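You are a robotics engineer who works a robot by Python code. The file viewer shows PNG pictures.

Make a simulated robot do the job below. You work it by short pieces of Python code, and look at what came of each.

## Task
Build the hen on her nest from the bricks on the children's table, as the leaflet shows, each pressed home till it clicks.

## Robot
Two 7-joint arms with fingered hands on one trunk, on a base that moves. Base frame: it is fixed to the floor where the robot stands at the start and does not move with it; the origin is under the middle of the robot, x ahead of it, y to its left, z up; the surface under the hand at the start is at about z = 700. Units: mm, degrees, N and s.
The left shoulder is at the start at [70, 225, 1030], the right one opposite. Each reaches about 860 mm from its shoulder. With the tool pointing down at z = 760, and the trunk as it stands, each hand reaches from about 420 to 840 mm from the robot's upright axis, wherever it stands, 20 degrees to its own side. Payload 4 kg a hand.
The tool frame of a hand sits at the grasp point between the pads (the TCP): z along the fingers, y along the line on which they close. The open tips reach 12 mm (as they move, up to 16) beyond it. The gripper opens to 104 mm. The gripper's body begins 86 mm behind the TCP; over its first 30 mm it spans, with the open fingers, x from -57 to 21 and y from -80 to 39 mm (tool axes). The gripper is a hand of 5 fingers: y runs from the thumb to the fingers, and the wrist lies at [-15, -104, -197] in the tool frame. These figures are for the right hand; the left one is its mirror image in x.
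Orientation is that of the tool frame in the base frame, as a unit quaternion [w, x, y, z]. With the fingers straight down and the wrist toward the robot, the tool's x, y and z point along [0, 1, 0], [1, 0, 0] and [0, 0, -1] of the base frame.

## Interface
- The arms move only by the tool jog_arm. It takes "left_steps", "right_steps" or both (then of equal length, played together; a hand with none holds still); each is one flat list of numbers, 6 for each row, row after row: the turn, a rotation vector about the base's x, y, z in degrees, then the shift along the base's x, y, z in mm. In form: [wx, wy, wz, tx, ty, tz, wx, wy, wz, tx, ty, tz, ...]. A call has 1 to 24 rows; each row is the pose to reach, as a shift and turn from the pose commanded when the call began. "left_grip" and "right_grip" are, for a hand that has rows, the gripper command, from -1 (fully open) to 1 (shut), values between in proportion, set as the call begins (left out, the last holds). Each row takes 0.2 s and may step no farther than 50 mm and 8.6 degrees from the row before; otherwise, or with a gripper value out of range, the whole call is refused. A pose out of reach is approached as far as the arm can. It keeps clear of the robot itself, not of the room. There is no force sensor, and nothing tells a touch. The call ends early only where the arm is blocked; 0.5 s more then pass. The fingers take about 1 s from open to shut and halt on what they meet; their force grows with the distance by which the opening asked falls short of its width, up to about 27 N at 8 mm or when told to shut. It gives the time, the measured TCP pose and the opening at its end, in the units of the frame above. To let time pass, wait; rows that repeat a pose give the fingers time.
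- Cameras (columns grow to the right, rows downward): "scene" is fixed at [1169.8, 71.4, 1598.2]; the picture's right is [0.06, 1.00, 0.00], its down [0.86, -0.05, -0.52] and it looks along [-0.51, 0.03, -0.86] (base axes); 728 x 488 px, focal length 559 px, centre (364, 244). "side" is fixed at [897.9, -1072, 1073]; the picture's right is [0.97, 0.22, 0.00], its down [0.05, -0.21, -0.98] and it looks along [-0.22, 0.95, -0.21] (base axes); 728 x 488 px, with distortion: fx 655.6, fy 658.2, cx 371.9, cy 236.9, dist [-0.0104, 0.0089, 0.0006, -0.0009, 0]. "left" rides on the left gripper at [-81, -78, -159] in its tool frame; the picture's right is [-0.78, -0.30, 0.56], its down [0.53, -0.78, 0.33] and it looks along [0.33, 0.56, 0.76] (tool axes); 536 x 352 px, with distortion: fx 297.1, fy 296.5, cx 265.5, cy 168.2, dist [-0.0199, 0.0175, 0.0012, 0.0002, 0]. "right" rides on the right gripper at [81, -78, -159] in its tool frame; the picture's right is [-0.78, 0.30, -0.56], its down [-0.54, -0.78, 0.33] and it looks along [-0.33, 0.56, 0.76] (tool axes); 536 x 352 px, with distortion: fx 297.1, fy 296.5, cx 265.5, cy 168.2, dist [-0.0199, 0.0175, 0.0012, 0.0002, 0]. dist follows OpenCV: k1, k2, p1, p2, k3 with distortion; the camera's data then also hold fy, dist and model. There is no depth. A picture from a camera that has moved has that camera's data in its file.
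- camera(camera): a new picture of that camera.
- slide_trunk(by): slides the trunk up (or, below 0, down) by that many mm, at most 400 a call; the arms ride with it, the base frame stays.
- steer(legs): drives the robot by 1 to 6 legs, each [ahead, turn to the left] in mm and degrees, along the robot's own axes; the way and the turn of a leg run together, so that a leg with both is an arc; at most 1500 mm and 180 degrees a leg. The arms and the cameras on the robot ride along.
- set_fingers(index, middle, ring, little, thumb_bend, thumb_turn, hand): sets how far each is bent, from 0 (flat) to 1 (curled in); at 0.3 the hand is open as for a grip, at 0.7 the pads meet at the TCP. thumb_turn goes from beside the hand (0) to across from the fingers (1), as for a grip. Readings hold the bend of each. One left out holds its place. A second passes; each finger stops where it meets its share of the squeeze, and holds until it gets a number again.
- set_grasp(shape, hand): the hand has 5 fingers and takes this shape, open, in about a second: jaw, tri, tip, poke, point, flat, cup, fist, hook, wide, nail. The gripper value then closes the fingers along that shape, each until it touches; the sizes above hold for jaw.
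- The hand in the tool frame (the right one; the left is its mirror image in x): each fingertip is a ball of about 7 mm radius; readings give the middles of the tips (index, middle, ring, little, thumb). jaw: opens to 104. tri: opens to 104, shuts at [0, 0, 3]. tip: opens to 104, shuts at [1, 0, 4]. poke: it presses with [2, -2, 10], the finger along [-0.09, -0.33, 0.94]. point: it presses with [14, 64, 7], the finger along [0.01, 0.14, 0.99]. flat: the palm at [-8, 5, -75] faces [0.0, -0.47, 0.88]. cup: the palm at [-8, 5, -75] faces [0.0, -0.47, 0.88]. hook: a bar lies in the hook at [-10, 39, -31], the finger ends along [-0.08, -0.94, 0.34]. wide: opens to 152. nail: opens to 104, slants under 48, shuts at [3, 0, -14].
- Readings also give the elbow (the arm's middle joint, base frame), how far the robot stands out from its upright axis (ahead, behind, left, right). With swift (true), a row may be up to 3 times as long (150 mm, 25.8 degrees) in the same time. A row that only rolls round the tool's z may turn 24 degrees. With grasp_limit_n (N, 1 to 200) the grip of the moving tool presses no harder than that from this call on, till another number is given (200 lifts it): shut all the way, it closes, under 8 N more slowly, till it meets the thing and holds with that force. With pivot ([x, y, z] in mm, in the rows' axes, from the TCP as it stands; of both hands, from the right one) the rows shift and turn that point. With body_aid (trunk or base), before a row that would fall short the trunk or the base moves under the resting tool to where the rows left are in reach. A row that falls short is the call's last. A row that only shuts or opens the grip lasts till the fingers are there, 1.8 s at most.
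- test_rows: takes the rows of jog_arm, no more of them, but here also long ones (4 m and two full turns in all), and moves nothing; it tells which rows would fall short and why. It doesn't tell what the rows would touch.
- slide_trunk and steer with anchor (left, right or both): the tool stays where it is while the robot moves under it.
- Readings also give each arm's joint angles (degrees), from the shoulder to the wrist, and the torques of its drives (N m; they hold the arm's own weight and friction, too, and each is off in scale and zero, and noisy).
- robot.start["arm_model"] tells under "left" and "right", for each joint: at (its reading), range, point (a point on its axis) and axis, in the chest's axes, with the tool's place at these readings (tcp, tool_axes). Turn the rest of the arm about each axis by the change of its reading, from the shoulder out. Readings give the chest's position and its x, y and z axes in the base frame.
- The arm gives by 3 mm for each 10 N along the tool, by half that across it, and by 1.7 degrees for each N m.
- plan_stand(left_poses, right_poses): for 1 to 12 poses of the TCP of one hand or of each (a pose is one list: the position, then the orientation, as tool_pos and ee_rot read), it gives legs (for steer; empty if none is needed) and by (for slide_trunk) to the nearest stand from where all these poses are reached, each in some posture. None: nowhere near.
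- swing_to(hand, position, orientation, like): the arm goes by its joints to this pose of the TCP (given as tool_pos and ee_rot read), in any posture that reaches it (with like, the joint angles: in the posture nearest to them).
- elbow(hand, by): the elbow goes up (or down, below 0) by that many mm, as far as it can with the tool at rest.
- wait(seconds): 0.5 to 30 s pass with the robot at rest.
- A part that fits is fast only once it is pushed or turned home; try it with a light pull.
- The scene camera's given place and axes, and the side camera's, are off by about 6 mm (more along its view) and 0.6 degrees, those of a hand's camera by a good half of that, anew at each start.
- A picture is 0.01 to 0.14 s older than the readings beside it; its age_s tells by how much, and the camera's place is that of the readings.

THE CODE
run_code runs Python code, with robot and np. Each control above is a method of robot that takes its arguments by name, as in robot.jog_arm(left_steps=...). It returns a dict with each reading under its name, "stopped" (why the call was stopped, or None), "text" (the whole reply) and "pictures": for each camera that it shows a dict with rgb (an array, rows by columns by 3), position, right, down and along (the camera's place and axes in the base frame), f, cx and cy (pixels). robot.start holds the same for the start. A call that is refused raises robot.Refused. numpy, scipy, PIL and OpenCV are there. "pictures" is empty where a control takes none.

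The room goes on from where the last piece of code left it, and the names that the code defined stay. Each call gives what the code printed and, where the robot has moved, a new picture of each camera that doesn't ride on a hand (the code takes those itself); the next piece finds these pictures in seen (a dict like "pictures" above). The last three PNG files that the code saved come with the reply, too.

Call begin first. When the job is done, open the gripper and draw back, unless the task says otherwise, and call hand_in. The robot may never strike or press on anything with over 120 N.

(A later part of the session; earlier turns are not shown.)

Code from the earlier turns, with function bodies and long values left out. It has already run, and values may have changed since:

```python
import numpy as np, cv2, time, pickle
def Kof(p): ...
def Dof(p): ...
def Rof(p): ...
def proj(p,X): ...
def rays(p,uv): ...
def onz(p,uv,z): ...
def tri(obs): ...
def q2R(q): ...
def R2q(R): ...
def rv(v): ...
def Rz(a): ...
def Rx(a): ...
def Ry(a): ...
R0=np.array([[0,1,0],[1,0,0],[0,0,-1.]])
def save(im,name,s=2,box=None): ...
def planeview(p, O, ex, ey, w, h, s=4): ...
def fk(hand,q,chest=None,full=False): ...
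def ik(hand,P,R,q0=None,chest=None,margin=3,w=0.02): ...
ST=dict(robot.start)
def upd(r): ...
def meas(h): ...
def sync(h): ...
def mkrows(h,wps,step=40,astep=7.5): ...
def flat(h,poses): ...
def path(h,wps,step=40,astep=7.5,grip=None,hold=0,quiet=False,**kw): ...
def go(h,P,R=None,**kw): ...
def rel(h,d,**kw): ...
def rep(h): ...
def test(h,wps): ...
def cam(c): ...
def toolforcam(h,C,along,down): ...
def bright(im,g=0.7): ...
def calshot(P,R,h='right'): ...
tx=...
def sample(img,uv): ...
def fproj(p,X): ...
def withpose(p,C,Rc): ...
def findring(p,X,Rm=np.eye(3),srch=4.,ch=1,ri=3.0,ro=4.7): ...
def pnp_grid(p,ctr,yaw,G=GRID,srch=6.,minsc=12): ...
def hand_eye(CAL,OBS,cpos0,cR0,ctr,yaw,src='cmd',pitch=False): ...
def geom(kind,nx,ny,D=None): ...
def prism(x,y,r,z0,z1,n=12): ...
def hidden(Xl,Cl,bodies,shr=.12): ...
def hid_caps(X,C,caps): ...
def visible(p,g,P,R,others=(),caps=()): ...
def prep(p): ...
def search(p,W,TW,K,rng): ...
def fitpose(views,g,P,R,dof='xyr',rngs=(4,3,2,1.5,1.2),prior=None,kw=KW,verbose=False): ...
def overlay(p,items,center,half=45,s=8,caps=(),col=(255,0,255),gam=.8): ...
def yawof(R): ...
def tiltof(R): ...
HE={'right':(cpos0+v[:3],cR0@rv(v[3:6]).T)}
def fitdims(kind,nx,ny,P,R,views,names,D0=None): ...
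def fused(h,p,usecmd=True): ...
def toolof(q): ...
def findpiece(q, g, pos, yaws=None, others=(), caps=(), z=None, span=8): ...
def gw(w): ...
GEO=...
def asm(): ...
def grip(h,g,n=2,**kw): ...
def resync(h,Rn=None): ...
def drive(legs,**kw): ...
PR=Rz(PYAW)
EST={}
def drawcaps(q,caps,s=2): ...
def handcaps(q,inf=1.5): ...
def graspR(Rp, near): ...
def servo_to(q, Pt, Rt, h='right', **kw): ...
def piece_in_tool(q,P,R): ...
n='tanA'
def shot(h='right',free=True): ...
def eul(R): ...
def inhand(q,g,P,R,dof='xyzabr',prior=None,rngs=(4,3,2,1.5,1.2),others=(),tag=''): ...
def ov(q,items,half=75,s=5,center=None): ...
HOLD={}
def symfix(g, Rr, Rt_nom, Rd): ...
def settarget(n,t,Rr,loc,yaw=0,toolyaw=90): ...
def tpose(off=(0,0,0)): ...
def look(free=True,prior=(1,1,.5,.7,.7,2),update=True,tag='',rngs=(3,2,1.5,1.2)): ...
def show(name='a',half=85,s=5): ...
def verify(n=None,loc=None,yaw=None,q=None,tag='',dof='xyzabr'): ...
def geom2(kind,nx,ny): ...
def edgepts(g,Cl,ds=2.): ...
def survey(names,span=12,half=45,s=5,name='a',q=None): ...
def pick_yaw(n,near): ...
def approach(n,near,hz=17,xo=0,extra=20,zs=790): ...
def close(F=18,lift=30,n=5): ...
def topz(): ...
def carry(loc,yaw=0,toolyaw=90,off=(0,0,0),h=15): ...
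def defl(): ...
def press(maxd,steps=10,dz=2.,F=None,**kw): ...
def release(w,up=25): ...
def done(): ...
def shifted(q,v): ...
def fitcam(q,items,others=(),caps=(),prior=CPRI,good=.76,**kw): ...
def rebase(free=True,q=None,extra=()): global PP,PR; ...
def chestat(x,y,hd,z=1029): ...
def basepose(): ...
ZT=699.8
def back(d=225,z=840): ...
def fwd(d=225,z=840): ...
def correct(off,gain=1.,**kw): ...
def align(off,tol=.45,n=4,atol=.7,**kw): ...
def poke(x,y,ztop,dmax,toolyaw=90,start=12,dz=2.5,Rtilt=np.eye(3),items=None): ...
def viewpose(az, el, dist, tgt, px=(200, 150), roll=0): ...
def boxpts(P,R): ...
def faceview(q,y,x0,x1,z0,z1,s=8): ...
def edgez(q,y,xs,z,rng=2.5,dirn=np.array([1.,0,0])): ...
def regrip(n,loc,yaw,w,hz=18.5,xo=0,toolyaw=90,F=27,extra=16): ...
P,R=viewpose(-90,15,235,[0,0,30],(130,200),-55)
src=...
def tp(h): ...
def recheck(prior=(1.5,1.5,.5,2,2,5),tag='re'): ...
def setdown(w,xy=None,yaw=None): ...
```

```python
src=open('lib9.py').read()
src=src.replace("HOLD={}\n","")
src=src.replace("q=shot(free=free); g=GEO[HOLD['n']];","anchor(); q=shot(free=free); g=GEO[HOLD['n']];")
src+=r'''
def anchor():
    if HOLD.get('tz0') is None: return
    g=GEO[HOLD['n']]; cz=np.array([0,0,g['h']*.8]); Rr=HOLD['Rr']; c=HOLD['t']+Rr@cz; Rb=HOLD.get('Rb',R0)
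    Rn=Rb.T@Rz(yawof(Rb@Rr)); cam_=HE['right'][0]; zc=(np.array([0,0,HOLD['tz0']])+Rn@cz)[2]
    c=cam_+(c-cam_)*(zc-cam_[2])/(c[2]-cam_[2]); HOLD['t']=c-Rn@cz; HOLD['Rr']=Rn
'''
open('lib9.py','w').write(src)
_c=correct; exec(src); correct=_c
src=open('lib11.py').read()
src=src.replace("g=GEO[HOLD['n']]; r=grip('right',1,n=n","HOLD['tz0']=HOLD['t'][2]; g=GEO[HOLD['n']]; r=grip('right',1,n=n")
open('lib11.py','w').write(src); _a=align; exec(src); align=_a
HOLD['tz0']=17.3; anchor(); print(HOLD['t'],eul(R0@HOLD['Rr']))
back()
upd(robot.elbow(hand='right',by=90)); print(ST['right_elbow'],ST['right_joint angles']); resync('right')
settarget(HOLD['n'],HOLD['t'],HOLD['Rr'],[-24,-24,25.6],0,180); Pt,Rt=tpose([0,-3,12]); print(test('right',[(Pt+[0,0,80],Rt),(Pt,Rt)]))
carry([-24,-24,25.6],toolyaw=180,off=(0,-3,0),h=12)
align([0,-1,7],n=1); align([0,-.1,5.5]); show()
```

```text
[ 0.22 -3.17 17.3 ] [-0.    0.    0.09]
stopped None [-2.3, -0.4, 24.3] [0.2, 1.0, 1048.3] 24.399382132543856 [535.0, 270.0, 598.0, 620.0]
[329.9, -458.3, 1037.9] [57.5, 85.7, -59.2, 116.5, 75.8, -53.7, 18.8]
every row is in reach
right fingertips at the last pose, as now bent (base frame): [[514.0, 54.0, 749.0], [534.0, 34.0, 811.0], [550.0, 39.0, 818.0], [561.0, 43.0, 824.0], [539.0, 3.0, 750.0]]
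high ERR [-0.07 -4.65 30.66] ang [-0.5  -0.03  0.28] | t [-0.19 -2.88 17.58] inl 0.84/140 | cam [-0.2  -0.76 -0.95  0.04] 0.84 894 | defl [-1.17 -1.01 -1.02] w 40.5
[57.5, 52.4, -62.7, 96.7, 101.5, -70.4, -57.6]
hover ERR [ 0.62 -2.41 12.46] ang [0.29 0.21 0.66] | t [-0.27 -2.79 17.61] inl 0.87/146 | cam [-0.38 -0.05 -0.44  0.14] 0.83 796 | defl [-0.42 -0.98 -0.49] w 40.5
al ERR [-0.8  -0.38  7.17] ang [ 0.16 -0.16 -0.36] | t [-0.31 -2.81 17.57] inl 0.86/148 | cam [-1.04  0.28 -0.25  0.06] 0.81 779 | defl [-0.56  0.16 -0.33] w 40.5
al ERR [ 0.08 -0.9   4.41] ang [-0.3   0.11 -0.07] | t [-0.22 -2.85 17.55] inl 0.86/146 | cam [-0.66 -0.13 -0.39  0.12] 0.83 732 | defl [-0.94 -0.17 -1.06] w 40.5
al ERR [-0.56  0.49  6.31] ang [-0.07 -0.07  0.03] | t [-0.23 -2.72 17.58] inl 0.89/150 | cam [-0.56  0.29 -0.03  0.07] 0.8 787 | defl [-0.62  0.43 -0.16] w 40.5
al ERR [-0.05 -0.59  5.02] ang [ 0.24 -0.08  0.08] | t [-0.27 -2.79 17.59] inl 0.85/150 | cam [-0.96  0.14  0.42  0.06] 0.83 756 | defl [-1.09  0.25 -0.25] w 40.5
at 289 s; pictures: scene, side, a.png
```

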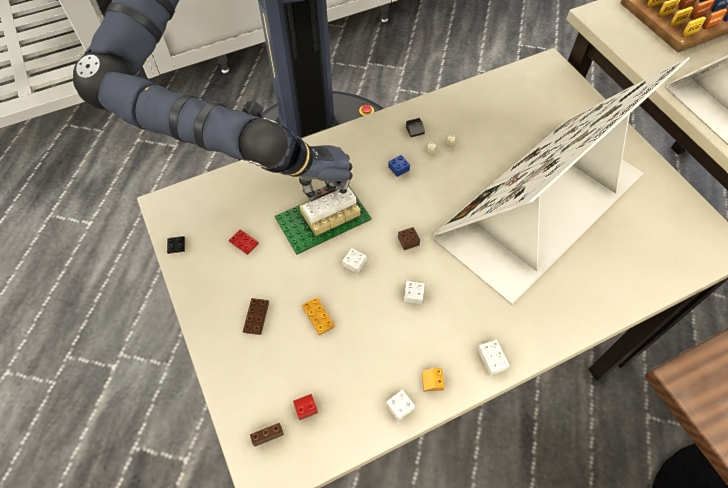

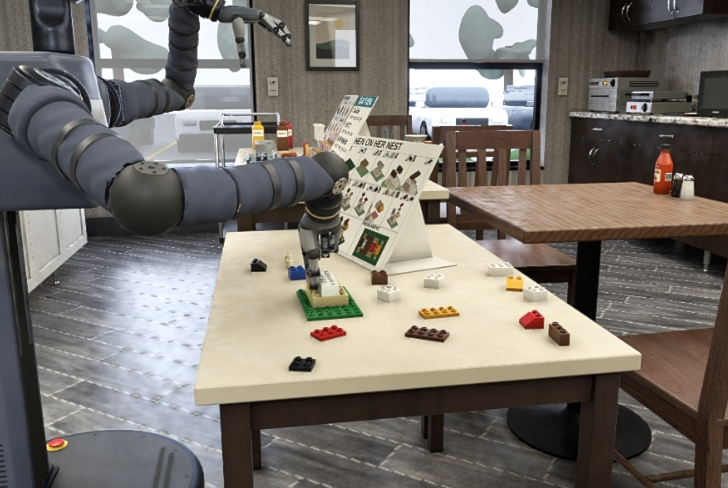

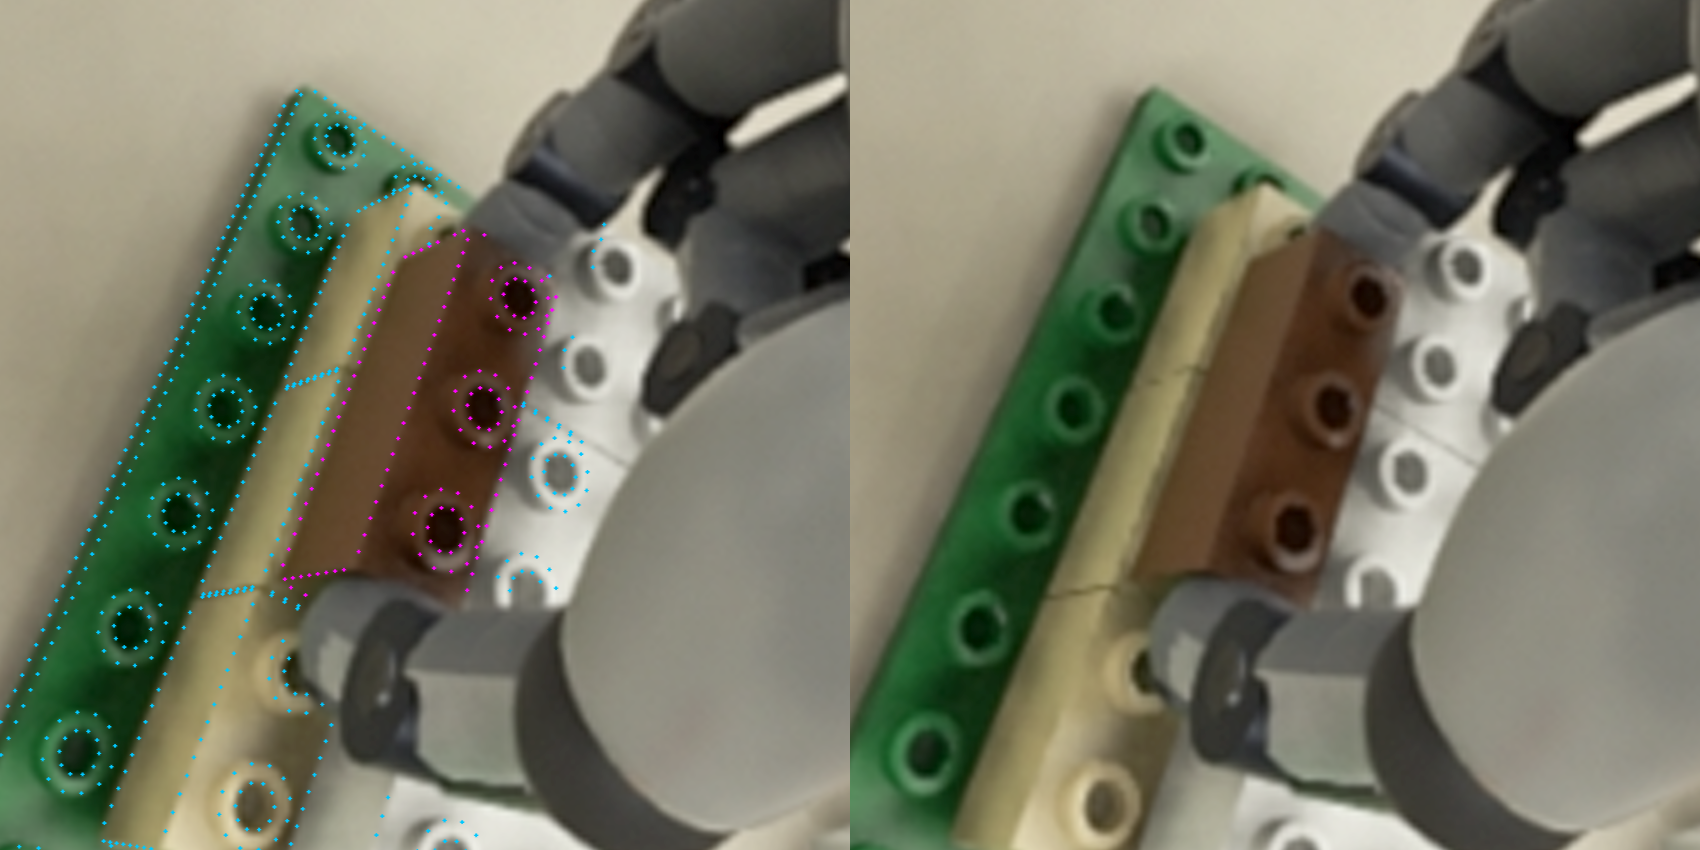

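```python
rel('right',PR@[0,0.35,-0.8],quiet=True); look(free=False)
press(7.5,steps=10,dz=1.5); show()
```

```text
ERR [0.44 0.26 4.86] ang [-0.02 -0.17  0.03] | t [-0.31 -2.79 17.61] inl 0.85/149 | cam [-1.05 -0.6  -0.26 -0.  ] 0.8 784 | defl [-0.43  0.04  0.41] w 40.5
pr ERR [-0.06  0.14  3.22] ang [-0.01 -0.   -0.04] | t [-0.31 -2.74 17.53] inl 0.83/146 | cam [-1.27 -0.22 -0.12  0.04] 0.83 768 | defl [-0.75  0.35  0.19] w 40.9
pr ERR [-0.19  0.32  2.59] ang [-0.03  0.03 -0.09] | t [-0.36 -2.69 17.45] inl 0.80/147 | cam [-1.24  0.12  0.1   0.  ] 0.84 755 | defl [-0.68  0.49  0.97] w 40.9
pr ERR [-0.36  0.52  2.2 ] ang [-0.28  0.2  -0.08] | t [-0.39 -2.56 17.41] inl 0.79/147 | cam [-1.04  0.08 -0.19  0.04] 0.85 749 | defl [-0.57  0.58  2.05] w 40.9
pr ERR [-0.39  0.71  0.93] ang [-0.29  0.31 -0.01] | t [-0.38 -2.55 17.38] inl 0.77/145 | cam [-0.2  -0.22  0.12  0.  ] 0.84 711 | defl [-0.43  0.65  2.25] w 40.9
pr ERR [-0.64  1.17 -0.4 ] ang [-0.08  0.57  0.18] | t [-0.71 -2.37 17.33] inl 0.70/125 | cam [-0.76 -0.01  0.04  0.04] 0.81 751 | defl [-0.32  0.77  2.37] w 40.9
pr ERR [-0.68  1.3  -0.72] ang [0.14 0.6  0.07] | t [-0.81 -2.45 17.37] inl 0.74/109 | cam [-0.73  0.09  0.16  0.01] 0.82 742 | defl [-0.35  0.89  3.59] w 41.0
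pr ERR [-0.75  1.38 -0.8 ] ang [0.2  0.64 0.26] | t [-0.84 -2.49 17.35] inl 0.81/107 | cam [-0.99  0.25 -0.28  0.07] 0.8 743 | defl [-0.35  1.01  4.99] w 41.1
pr ERR [-0.77  1.34 -0.81] ang [0.2  0.67 0.41] | t [-0.77 -2.55 17.33] inl 0.71/112 | cam [-0.98  0.17 -0.21  0.06] 0.81 746 | defl [-0.37  1.1   6.46] w 41.1
pr ERR [-0.75  1.55 -1.  ] ang [0.29 0.54 0.39] | t [-0.96 -2.65 17.38] inl 0.77/100 | cam [-0.77  0.47 -0.08  0.06] 0.81 737 | defl [-0.39  1.17  7.82] w 41.3
at 294 s; pictures: scene, side, a.png
```

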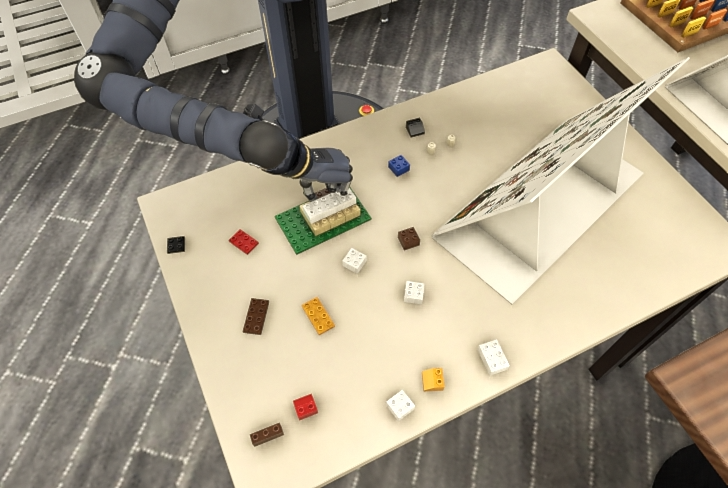

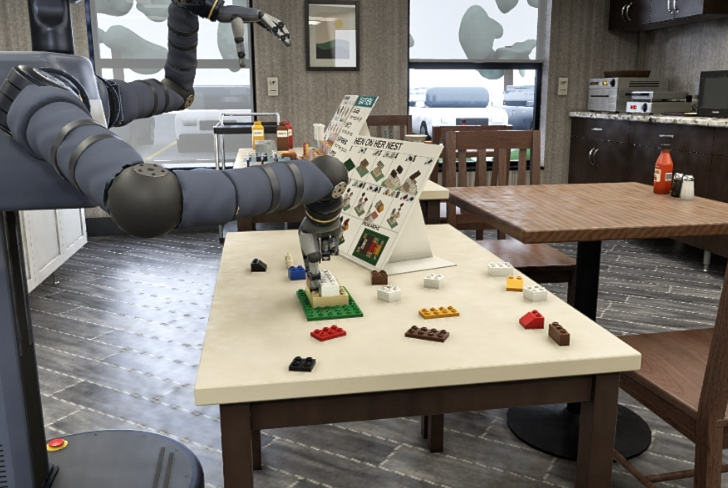

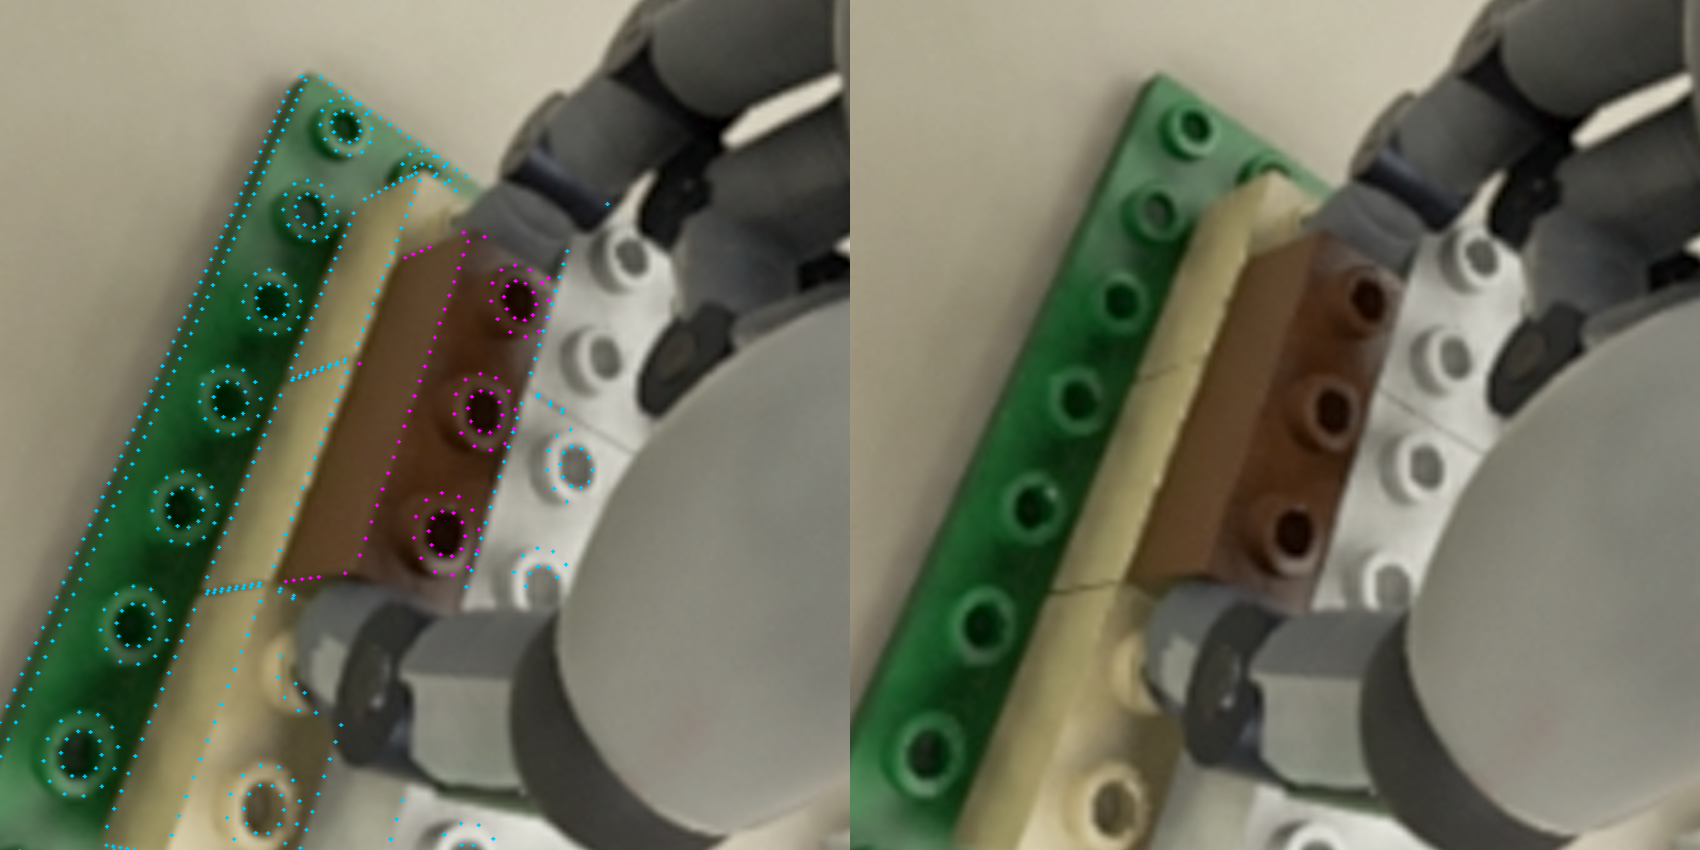

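```python
release(62); save(cam('side'),'b',10,(290,255,370,325))
```

```text
b13A 6dof [-1.42  1.65 -1.52] [0.78 1.98 0.69] inl 0.82 | z only 0.81 inl 0.75 | cam [-1.58 -0.52 -0.05  0.05] 0.83
at 297 s; pictures: scene, side, a.png, b.png
```

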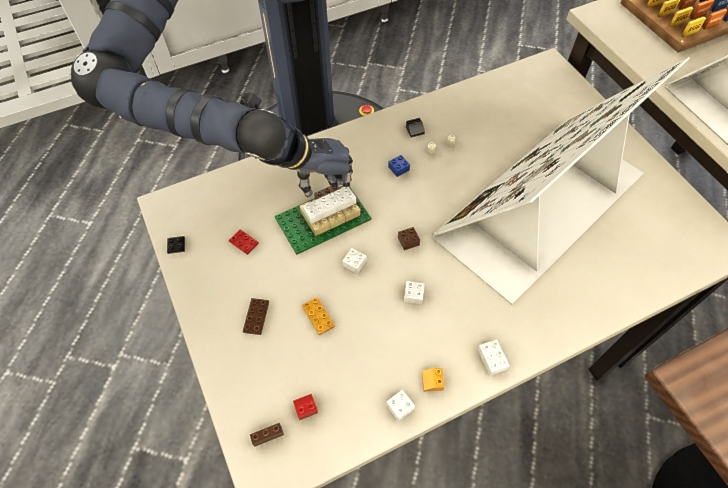

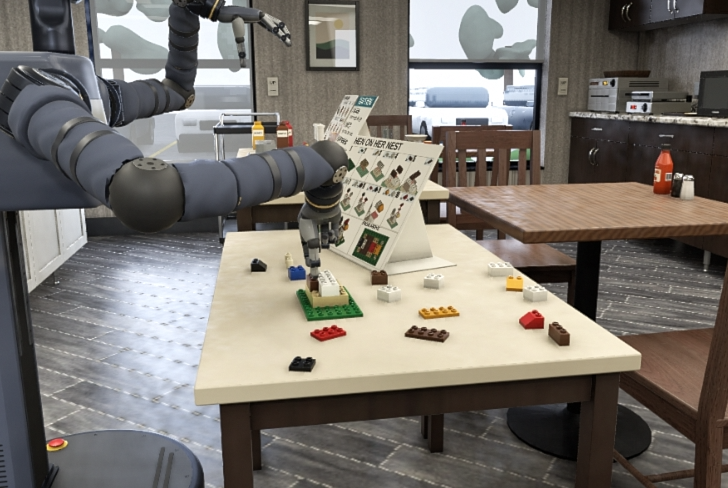

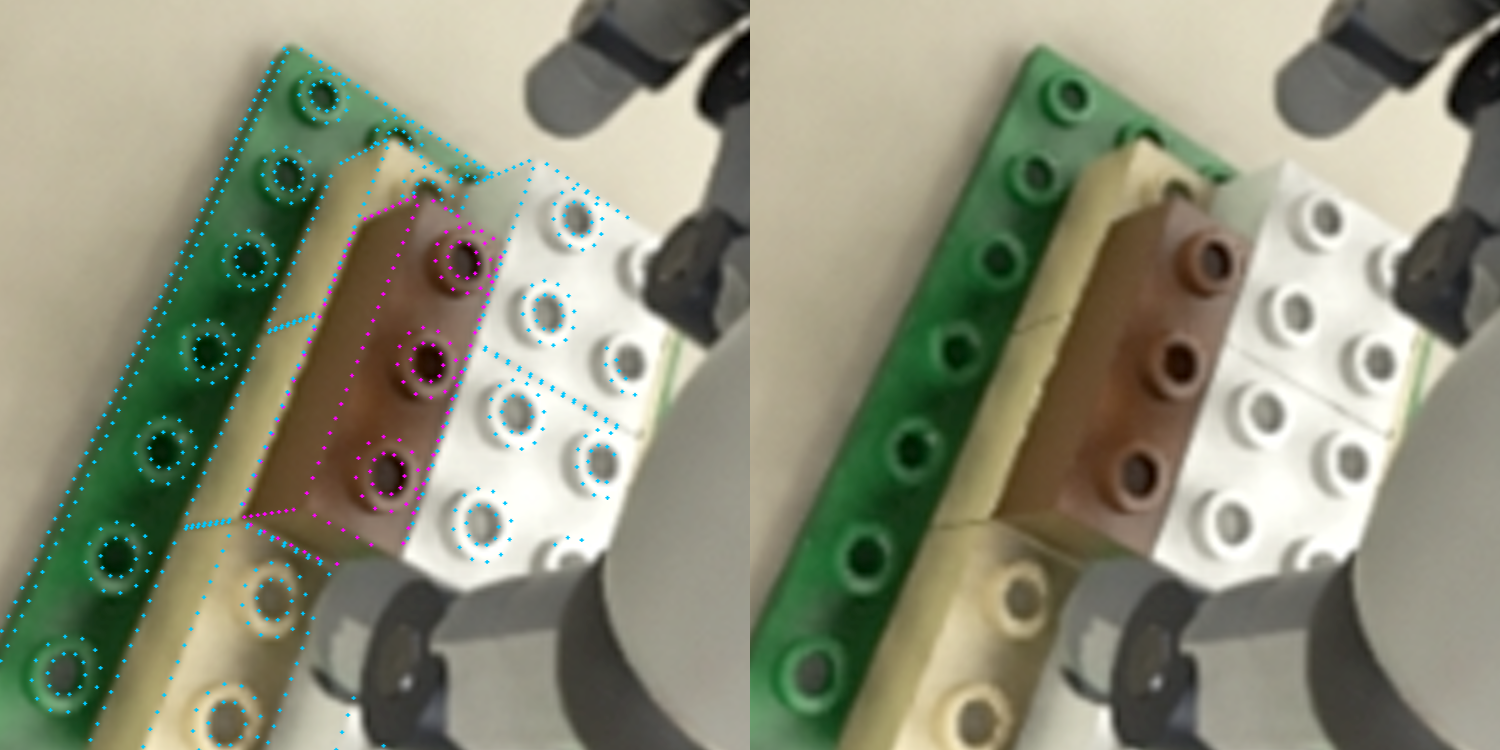

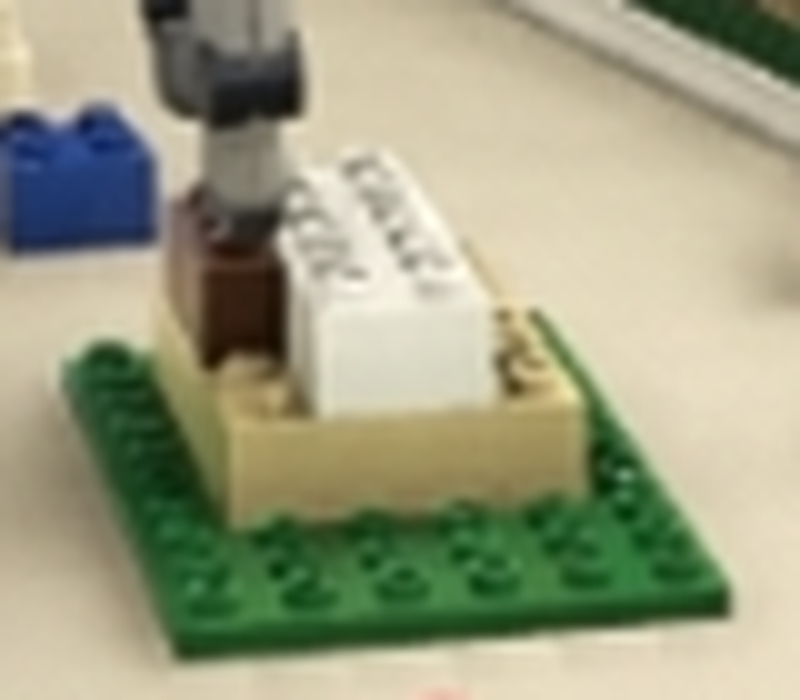

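```python
done(); rebase()
fwd(235,z=850)
print(test('right',[([900,-70,830],Rz(-20)@R0),([961,-72,790],Rz(-70)@R0),([961,-72,717],Rz(-70)@R0)]))
go('right',[900,-70,830],Rz(-20)@R0)
approach('b13B',-70,hz=18.0,extra=20,tx=0); close(F=12,lift=25,n=8)
```

```text
plate [563.58  19.96 699.2 ] -63.68 0.8 [-1.74 -0.69 -0.13  0.22 -0.08  0.07]
stopped None [210.5, 98.4, 24.3] [211.0, 95.9, 1053.7] 24.260923003560467 [541.0, 270.0, 599.0, 620.0]
every row is in reach
right fingertips at the last pose, as now bent (base frame): [[975.0, -108.0, 713.0], [952.0, -71.0, 765.0], [936.0, -74.0, 773.0], [925.0, -77.0, 779.0], [949.0, -35.0, 714.0]]
right t=304.4 pos [901.3 -68.9 829.4] err [ 1.3  1.1 -0.6] rot err [-0.   0.  -0.2] w 62.7 q [59.1, 65.8, -55.4, 102.6, 43.4, -88.8, 74.5]
hover [960.81 -71.69 699.8 ] 108.79606954533668 0.7396449704142012 [62.3, 41.5, -58.9, 64.5, 31.1, -103.7, 106.4]
low in tool [ 0.16  0.82 21.33] [  0.14  -0.09 179.29] | world [961.18 -71.84 699.8 ] [ -0.     0.   108.15] n 171 inl 0.75 sd [0.08 0.09 0.31]
at in tool [-0.25 -0.33 18.04] [   0.13   -0.02 -179.82] | world [960.87 -72.22 699.8 ] [ -0.     0.   108.44] n 169 inl 0.70 sd [0.07 0.08 0.32]
w 39.5 [[-0.8, 26.2, 3.7], [-8.8, -3.3, -58.3]] [-0.2, -31.1, 3.5]
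closed in tool [-0.45 -2.82 18.35] [  0.16   0.55 179.77] | world [959.81 -70.27 699.61] [  0.54   0.22 108.09] n 146 inl 0.72 sd [0.17 0.3  0.38 0.49 0.5  0.37]
lifted in tool [-0.36 -2.98 18.57] [  0.62   1.13 179.58] | world [961.3  -69.31 724.8 ] [  1.27  -0.1  107.88] n 146 inl 0.68 sd [0.17 0.3  0.37 0.6  0.59 0.34]
at 313 s; pictures: scene, side, b.png
```

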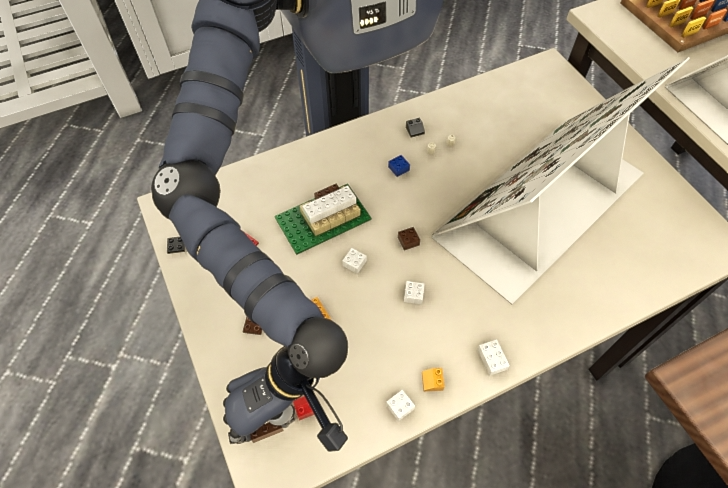

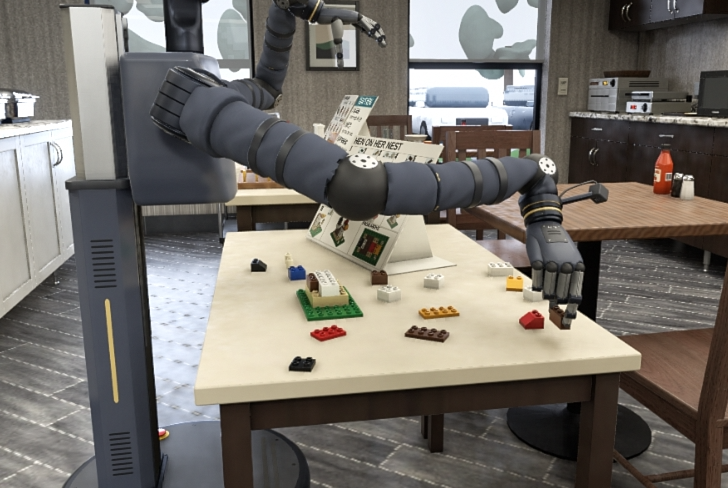

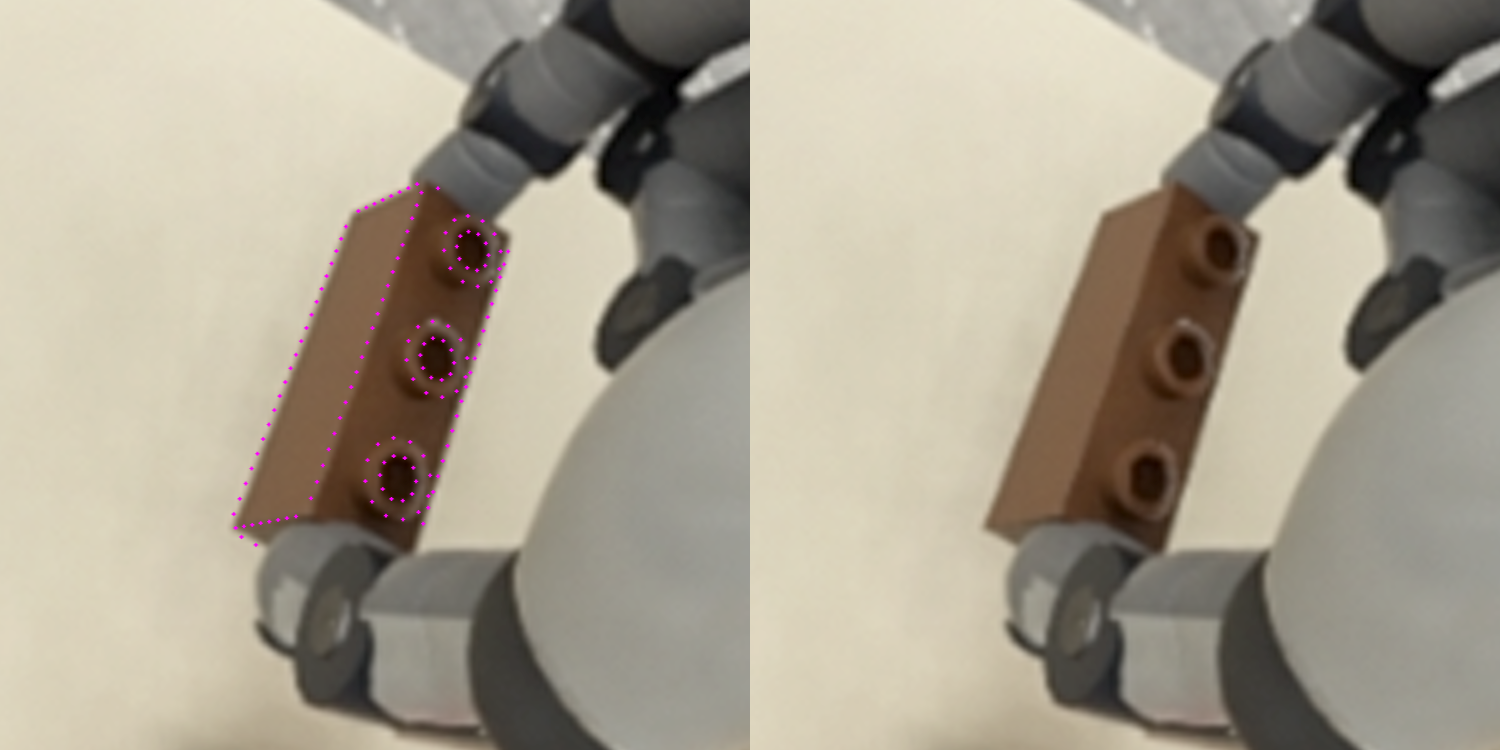

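```python
back(235)
upd(robot.elbow(hand='right',by=70)); print(ST['right_elbow'],ST['right_joint angles']); resync('right')
anchor()
carry([-24,24,25.6],toolyaw=180,off=(0,3,0),h=12)
align([0,1.2,7],n=1); align([0,.2,5.5],tol=.5); show()
```

```text
stopped None [-2.8, -0.4, 24.6] [-1.5, 0.1, 1053.1] 24.286525740209072 [529.0, 270.0, 599.0, 621.0]
[321.5, -460.2, 1037.1] [51.2, 86.2, -52.9, 118.1, 75.7, -54.0, 19.2]
high ERR [ 0.13  4.81 32.21] ang [ 0.12 -0.72  0.9 ] | t [-0.6  -3.01 18.41] inl 0.78/137 | cam [ 1.17  0.8  -0.06 -0.03] 0.83 1650 | defl [1.21 0.66 0.35] w 39.3
[58.1, 42.5, -56.7, 81.4, 98.5, -77.9, -62.5]
hover ERR [ 0.68  2.03 11.95] ang [-0.28  0.17 -0.47] | t [-0.16 -3.   18.37] inl 0.68/114 | cam [ 0.78  0.78 -0.3  -0.09] 0.81 1474 | defl [0.96 0.14 0.05] w 39.3
al ERR [0.04 1.21 6.83] ang [-0.32  0.28  0.06] | t [-0.04 -2.99 18.24] inl 0.77/110 | cam [ 1.68  0.19 -0.56 -0.11] 0.8 1431 | defl [ 1.36  0.15 -0.35] w 39.3
al ERR [-1.12 -0.35  5.48] ang [-0.08  0.04  0.2 ] | t [-0.07 -2.94 18.32] inl 0.86/108 | cam [ 0.83  0.78 -0.27 -0.1 ] 0.79 1391 | defl [ 0.52  0.82 -0.28] w 39.3
al ERR [0.99 0.25 6.61] ang [0.02 0.1  0.13] | t [-0.03 -2.93 18.26] inl 0.84/109 | cam [ 0.82  0.45 -0.14 -0.03] 0.78 1408 | defl [0.97 0.13 0.44] w 39.3
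al ERR [-0.45  0.32  4.89] ang [-0.18 -0.01 -0.02] | t [-0.24 -2.83 18.29] inl 0.84/109 | cam [ 1.22  0.79 -0.47 -0.16] 0.79 1391 | defl [ 0.92  0.54 -0.25] w 39.2
at 330 s; pictures: scene, side, a.png
```

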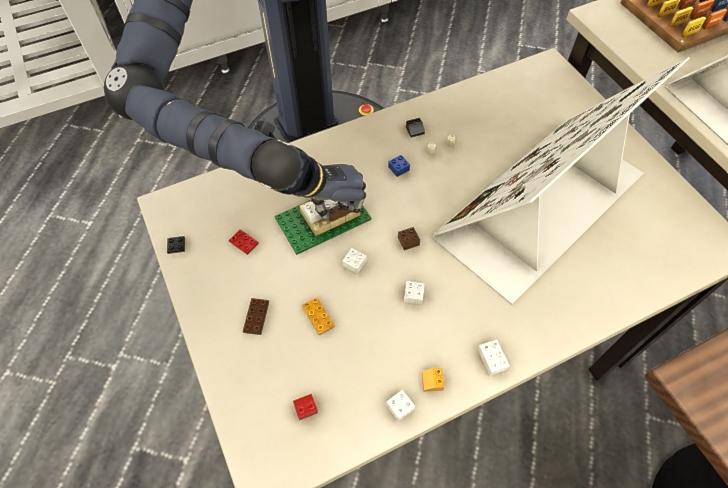

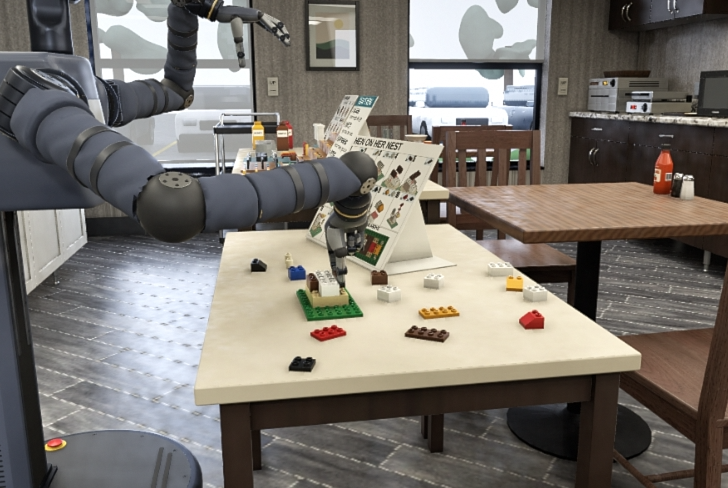

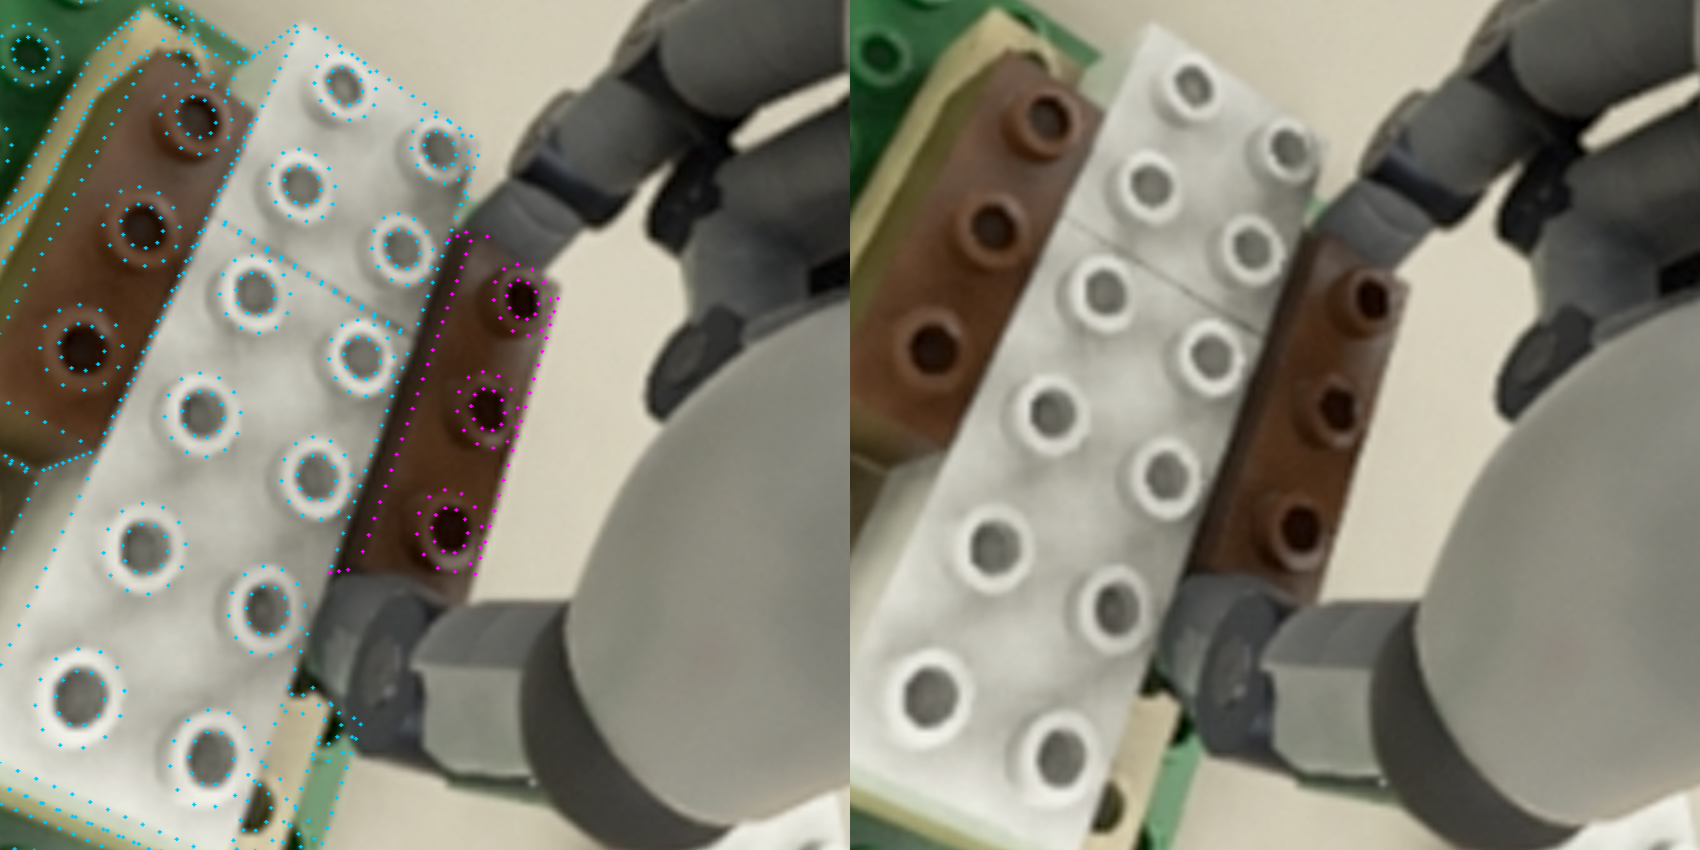

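```python
rel('right',PR@[0.3,-0.1,-0.8],quiet=True); look(free=False)
press(7.5,steps=11,dz=1.5); show()
```

```text
ERR [-0.69  0.71  4.55] ang [-0.19  0.04 -0.  ] | t [-0.46 -2.67 18.29] inl 0.82/109 | cam [ 1.35  0.97 -0.72 -0.12] 0.8 1379 | defl [0.98 1.   0.2 ] w 39.3
pr ERR [-0.75  1.42  4.28] ang [-0.12  0.09 -0.35] | t [-0.49 -2.61 18.29] inl 0.72/110 | cam [ 1.41  0.39 -0.32 -0.14] 0.79 1414 | defl [1.57 1.28 1.43] w 39.3
pr ERR [-0.88  1.79  4.08] ang [-0.06 -0.07 -0.24] | t [-0.77 -2.57 18.29] inl 0.76/109 | cam [ 1.28  0.48 -0.16 -0.04] 0.78 1417 | defl [1.6  1.42 2.73] w 39.3
at 331 s; pictures: scene, side, a.png
```

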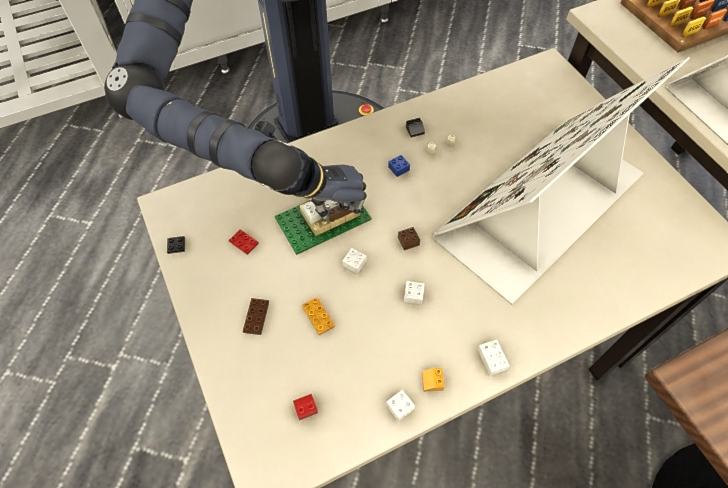

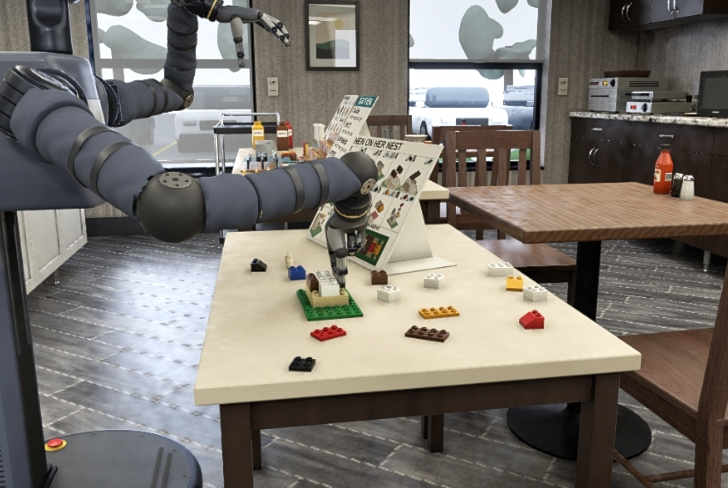

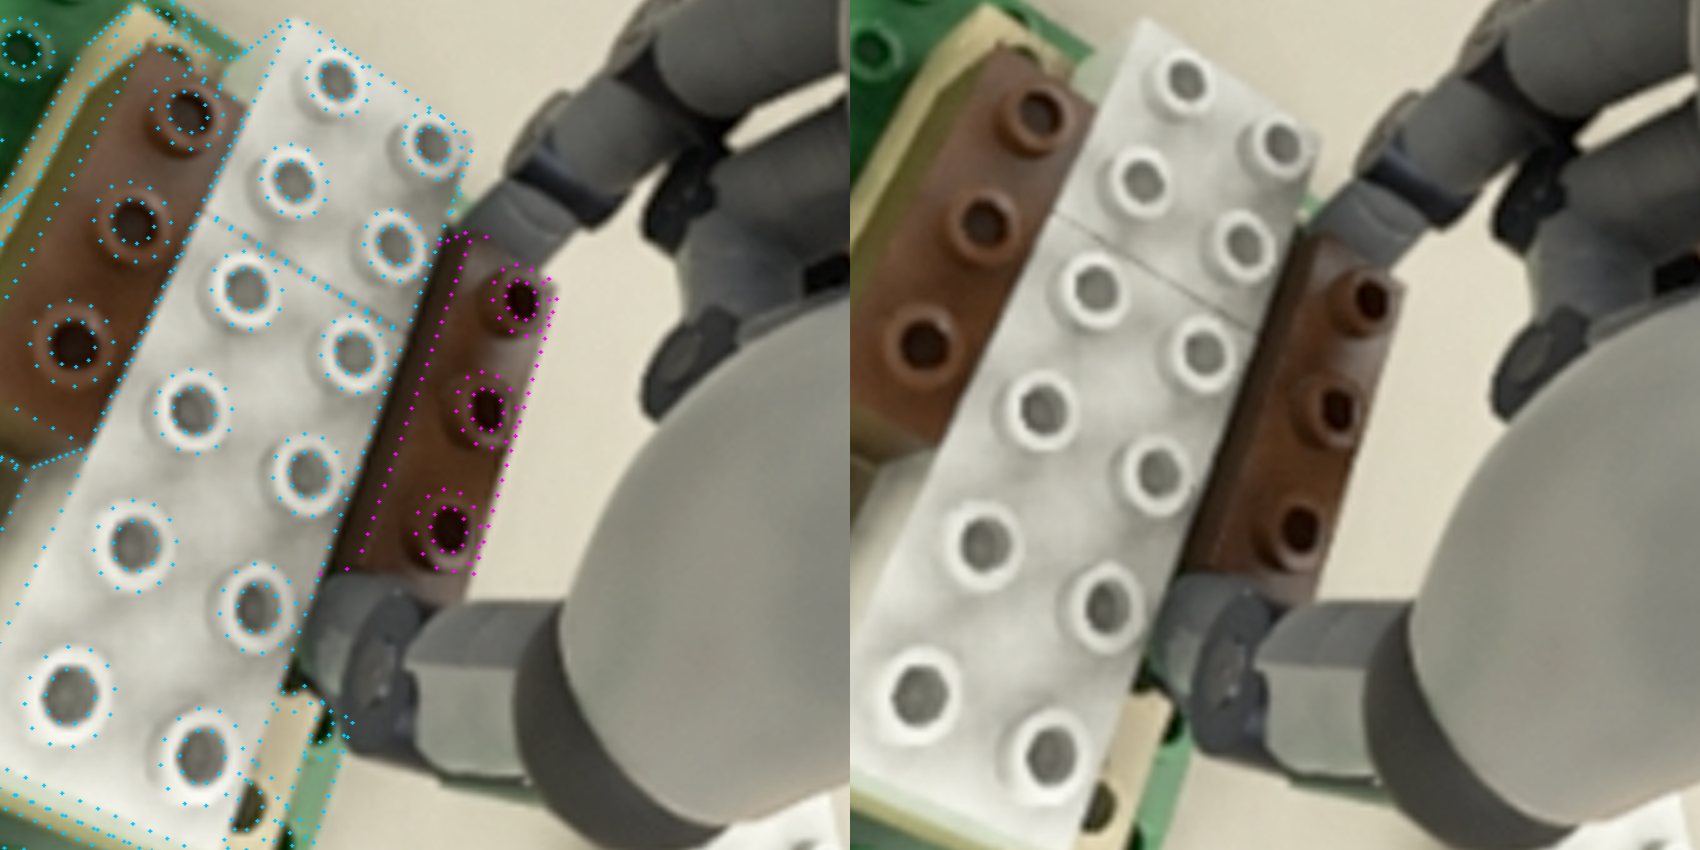

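```python
rel('right',[0,0,3.5],quiet=True,hold=1); look(free=False)
def nudge(off,gain=.8,hold=2,**kw):
    e=HOLD['e']; d=np.array(off,float)-e; d[:2]*=gain; rel('right',PR@d,quiet=True,hold=hold); look(free=False,tag='nu',**kw)
for k in range(4):
    nudge([0,0,4.8])
    if np.abs(HOLD['e'][:2]).max()<.45: break
```

```text
ERR [-0.71  0.83  4.51] ang [-0.1   0.08 -0.28] | t [-0.3  -2.56 18.35] inl 0.83/106 | cam [ 1.26  0.58 -0.13 -0.06] 0.78 1414 | defl [ 1.26  1.05 -0.29] w 39.2
nu ERR [-0.6   0.73  4.58] ang [-0.1   0.08 -0.31] | t [-0.24 -2.68 18.3 ] inl 0.81/109 | cam [ 1.36  0.59 -0.23 -0.09] 0.79 1376 | defl [ 1.58  1.83 -0.55] w 39.2
nu ERR [ 0.4  -0.49  4.08] ang [ 0.11  0.13 -0.36] | t [-0.08 -2.75 18.21] inl 0.77/110 | cam [0.9  1.92 0.04 0.07] 0.78 1386 | defl [ 1.37  1.21 -1.35] w 39.1
nu ERR [ 0.49 -0.52  4.08] ang [ 0.02  0.06 -0.38] | t [-0.03 -2.92 18.24] inl 0.75/107 | cam [0.89 1.98 0.01 0.05] 0.78 1385 | defl [ 1.16  0.85 -2.04] w 39.1
nu ERR [ 0.53 -0.63  4.45] ang [-0.5   0.11 -0.41] | t [ 0.15 -3.03 18.27] inl 0.80/110 | cam [ 0.95  0.22 -1.    0.46] 0.8 1387 | defl [ 1.12  0.45 -2.35] w 39.1
at 335 s; pictures: scene, side
```

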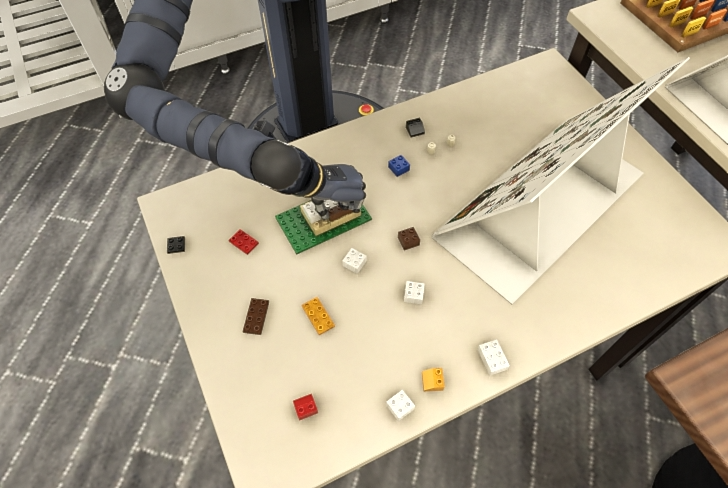

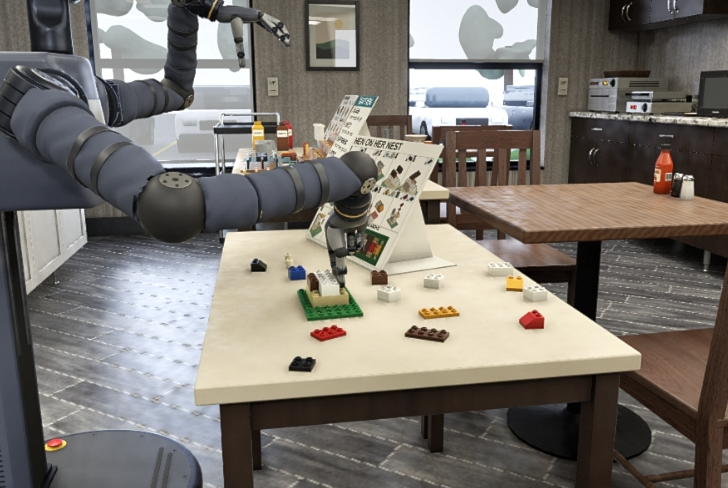

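```python
rel('right',[0,0,-2],quiet=True); look(free=False)
press(7.5,steps=11,dz=1.5); show()
```

```text
ERR [ 0.43 -0.39  4.15] ang [-0.01  0.07 -0.59] | t [ 0.06 -2.97 18.17] inl 0.75/114 | cam [ 0.76 -0.87  0.24  0.44] 0.78 1391 | defl [ 1.09  0.5  -0.75] w 39.1
pr ERR [ 0.24 -0.36  3.61] ang [ 0.04  0.2  -0.28] | t [-0.1  -2.68 18.11] inl 0.80/113 | cam [ 0.84 -0.87  0.39  0.45] 0.78 1386 | defl [1.01 0.32 0.15] w 39.1
pr ERR [ 0.07 -0.04  3.29] ang [ 0.02  0.2  -0.17] | t [-0.21 -2.7  18.17] inl 0.82/109 | cam [ 0.96 -0.34 -0.94  0.44] 0.79 1377 | defl [1.09 0.58 1.38] w 39.1
pr ERR [ 0.09 -0.07  2.9 ] ang [-0.    0.24 -0.18] | t [-0.31 -2.56 18.18] inl 0.77/110 | cam [ 0.81 -0.46 -1.37  0.29] 0.78 1389 | defl [1.02 0.37 2.5 ] w 39.1
pr ERR [ 0.12 -0.3   0.85] ang [0.43 0.38 0.09] | t [-0.32 -2.58 18.09] inl 0.84/105 | cam [ 1.57 -0.09 -0.61  0.35] 0.78 1359 | defl [0.81 0.24 1.86] w 39.1
pr ERR [-0.02 -0.02  0.07] ang [0.23 0.3  0.12] | t [-0.43 -2.42 18.13] inl 0.83/108 | cam [ 1.    0.13 -0.08  0.4 ] 0.77 1377 | defl [0.97 0.3  2.62] w 39.1
pr ERR [-0.28  0.15 -0.38] ang [0.23 0.22 0.22] | t [-0.54 -2.23 18.17] inl 0.82/110 | cam [ 0.94  0.1  -0.1   0.38] 0.77 1388 | defl [0.98 0.4  3.7 ] w 39.1
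pr ERR [-0.36  0.26 -0.53] ang [0.28 0.25 0.27] | t [-0.71 -2.18 18.15] inl 0.86/108 | cam [ 1.04 -0.24  0.2   0.37] 0.78 1386 | defl [0.91 0.39 5.03] w 39.2
pr ERR [-0.49  0.45 -0.81] ang [0.36 0.31 0.23] | t [-0.88 -2.25 18.14] inl 0.87/105 | cam [ 0.87 -0.24  0.    0.4 ] 0.77 1374 | defl [0.81 0.56 6.24] w 39.2
pr ERR [-0.64  0.56 -1.02] ang [0.45 0.37 0.22] | t [-0.81 -2.   18.11] inl 0.82/110 | cam [ 0.75 -0.29 -0.11  0.49] 0.78 1380 | defl [1.01 0.55 7.49] w 39.4
pr ERR [-0.7   0.72 -1.14] ang [0.57 0.33 0.29] | t [-0.9  -2.31 18.14] inl 0.85/103 | cam [ 1.5  -0.9  -0.39  0.46] 0.79 1373 | defl [0.86 0.92 8.9 ] w 39.8
at 340 s; pictures: scene, side, a.png
```

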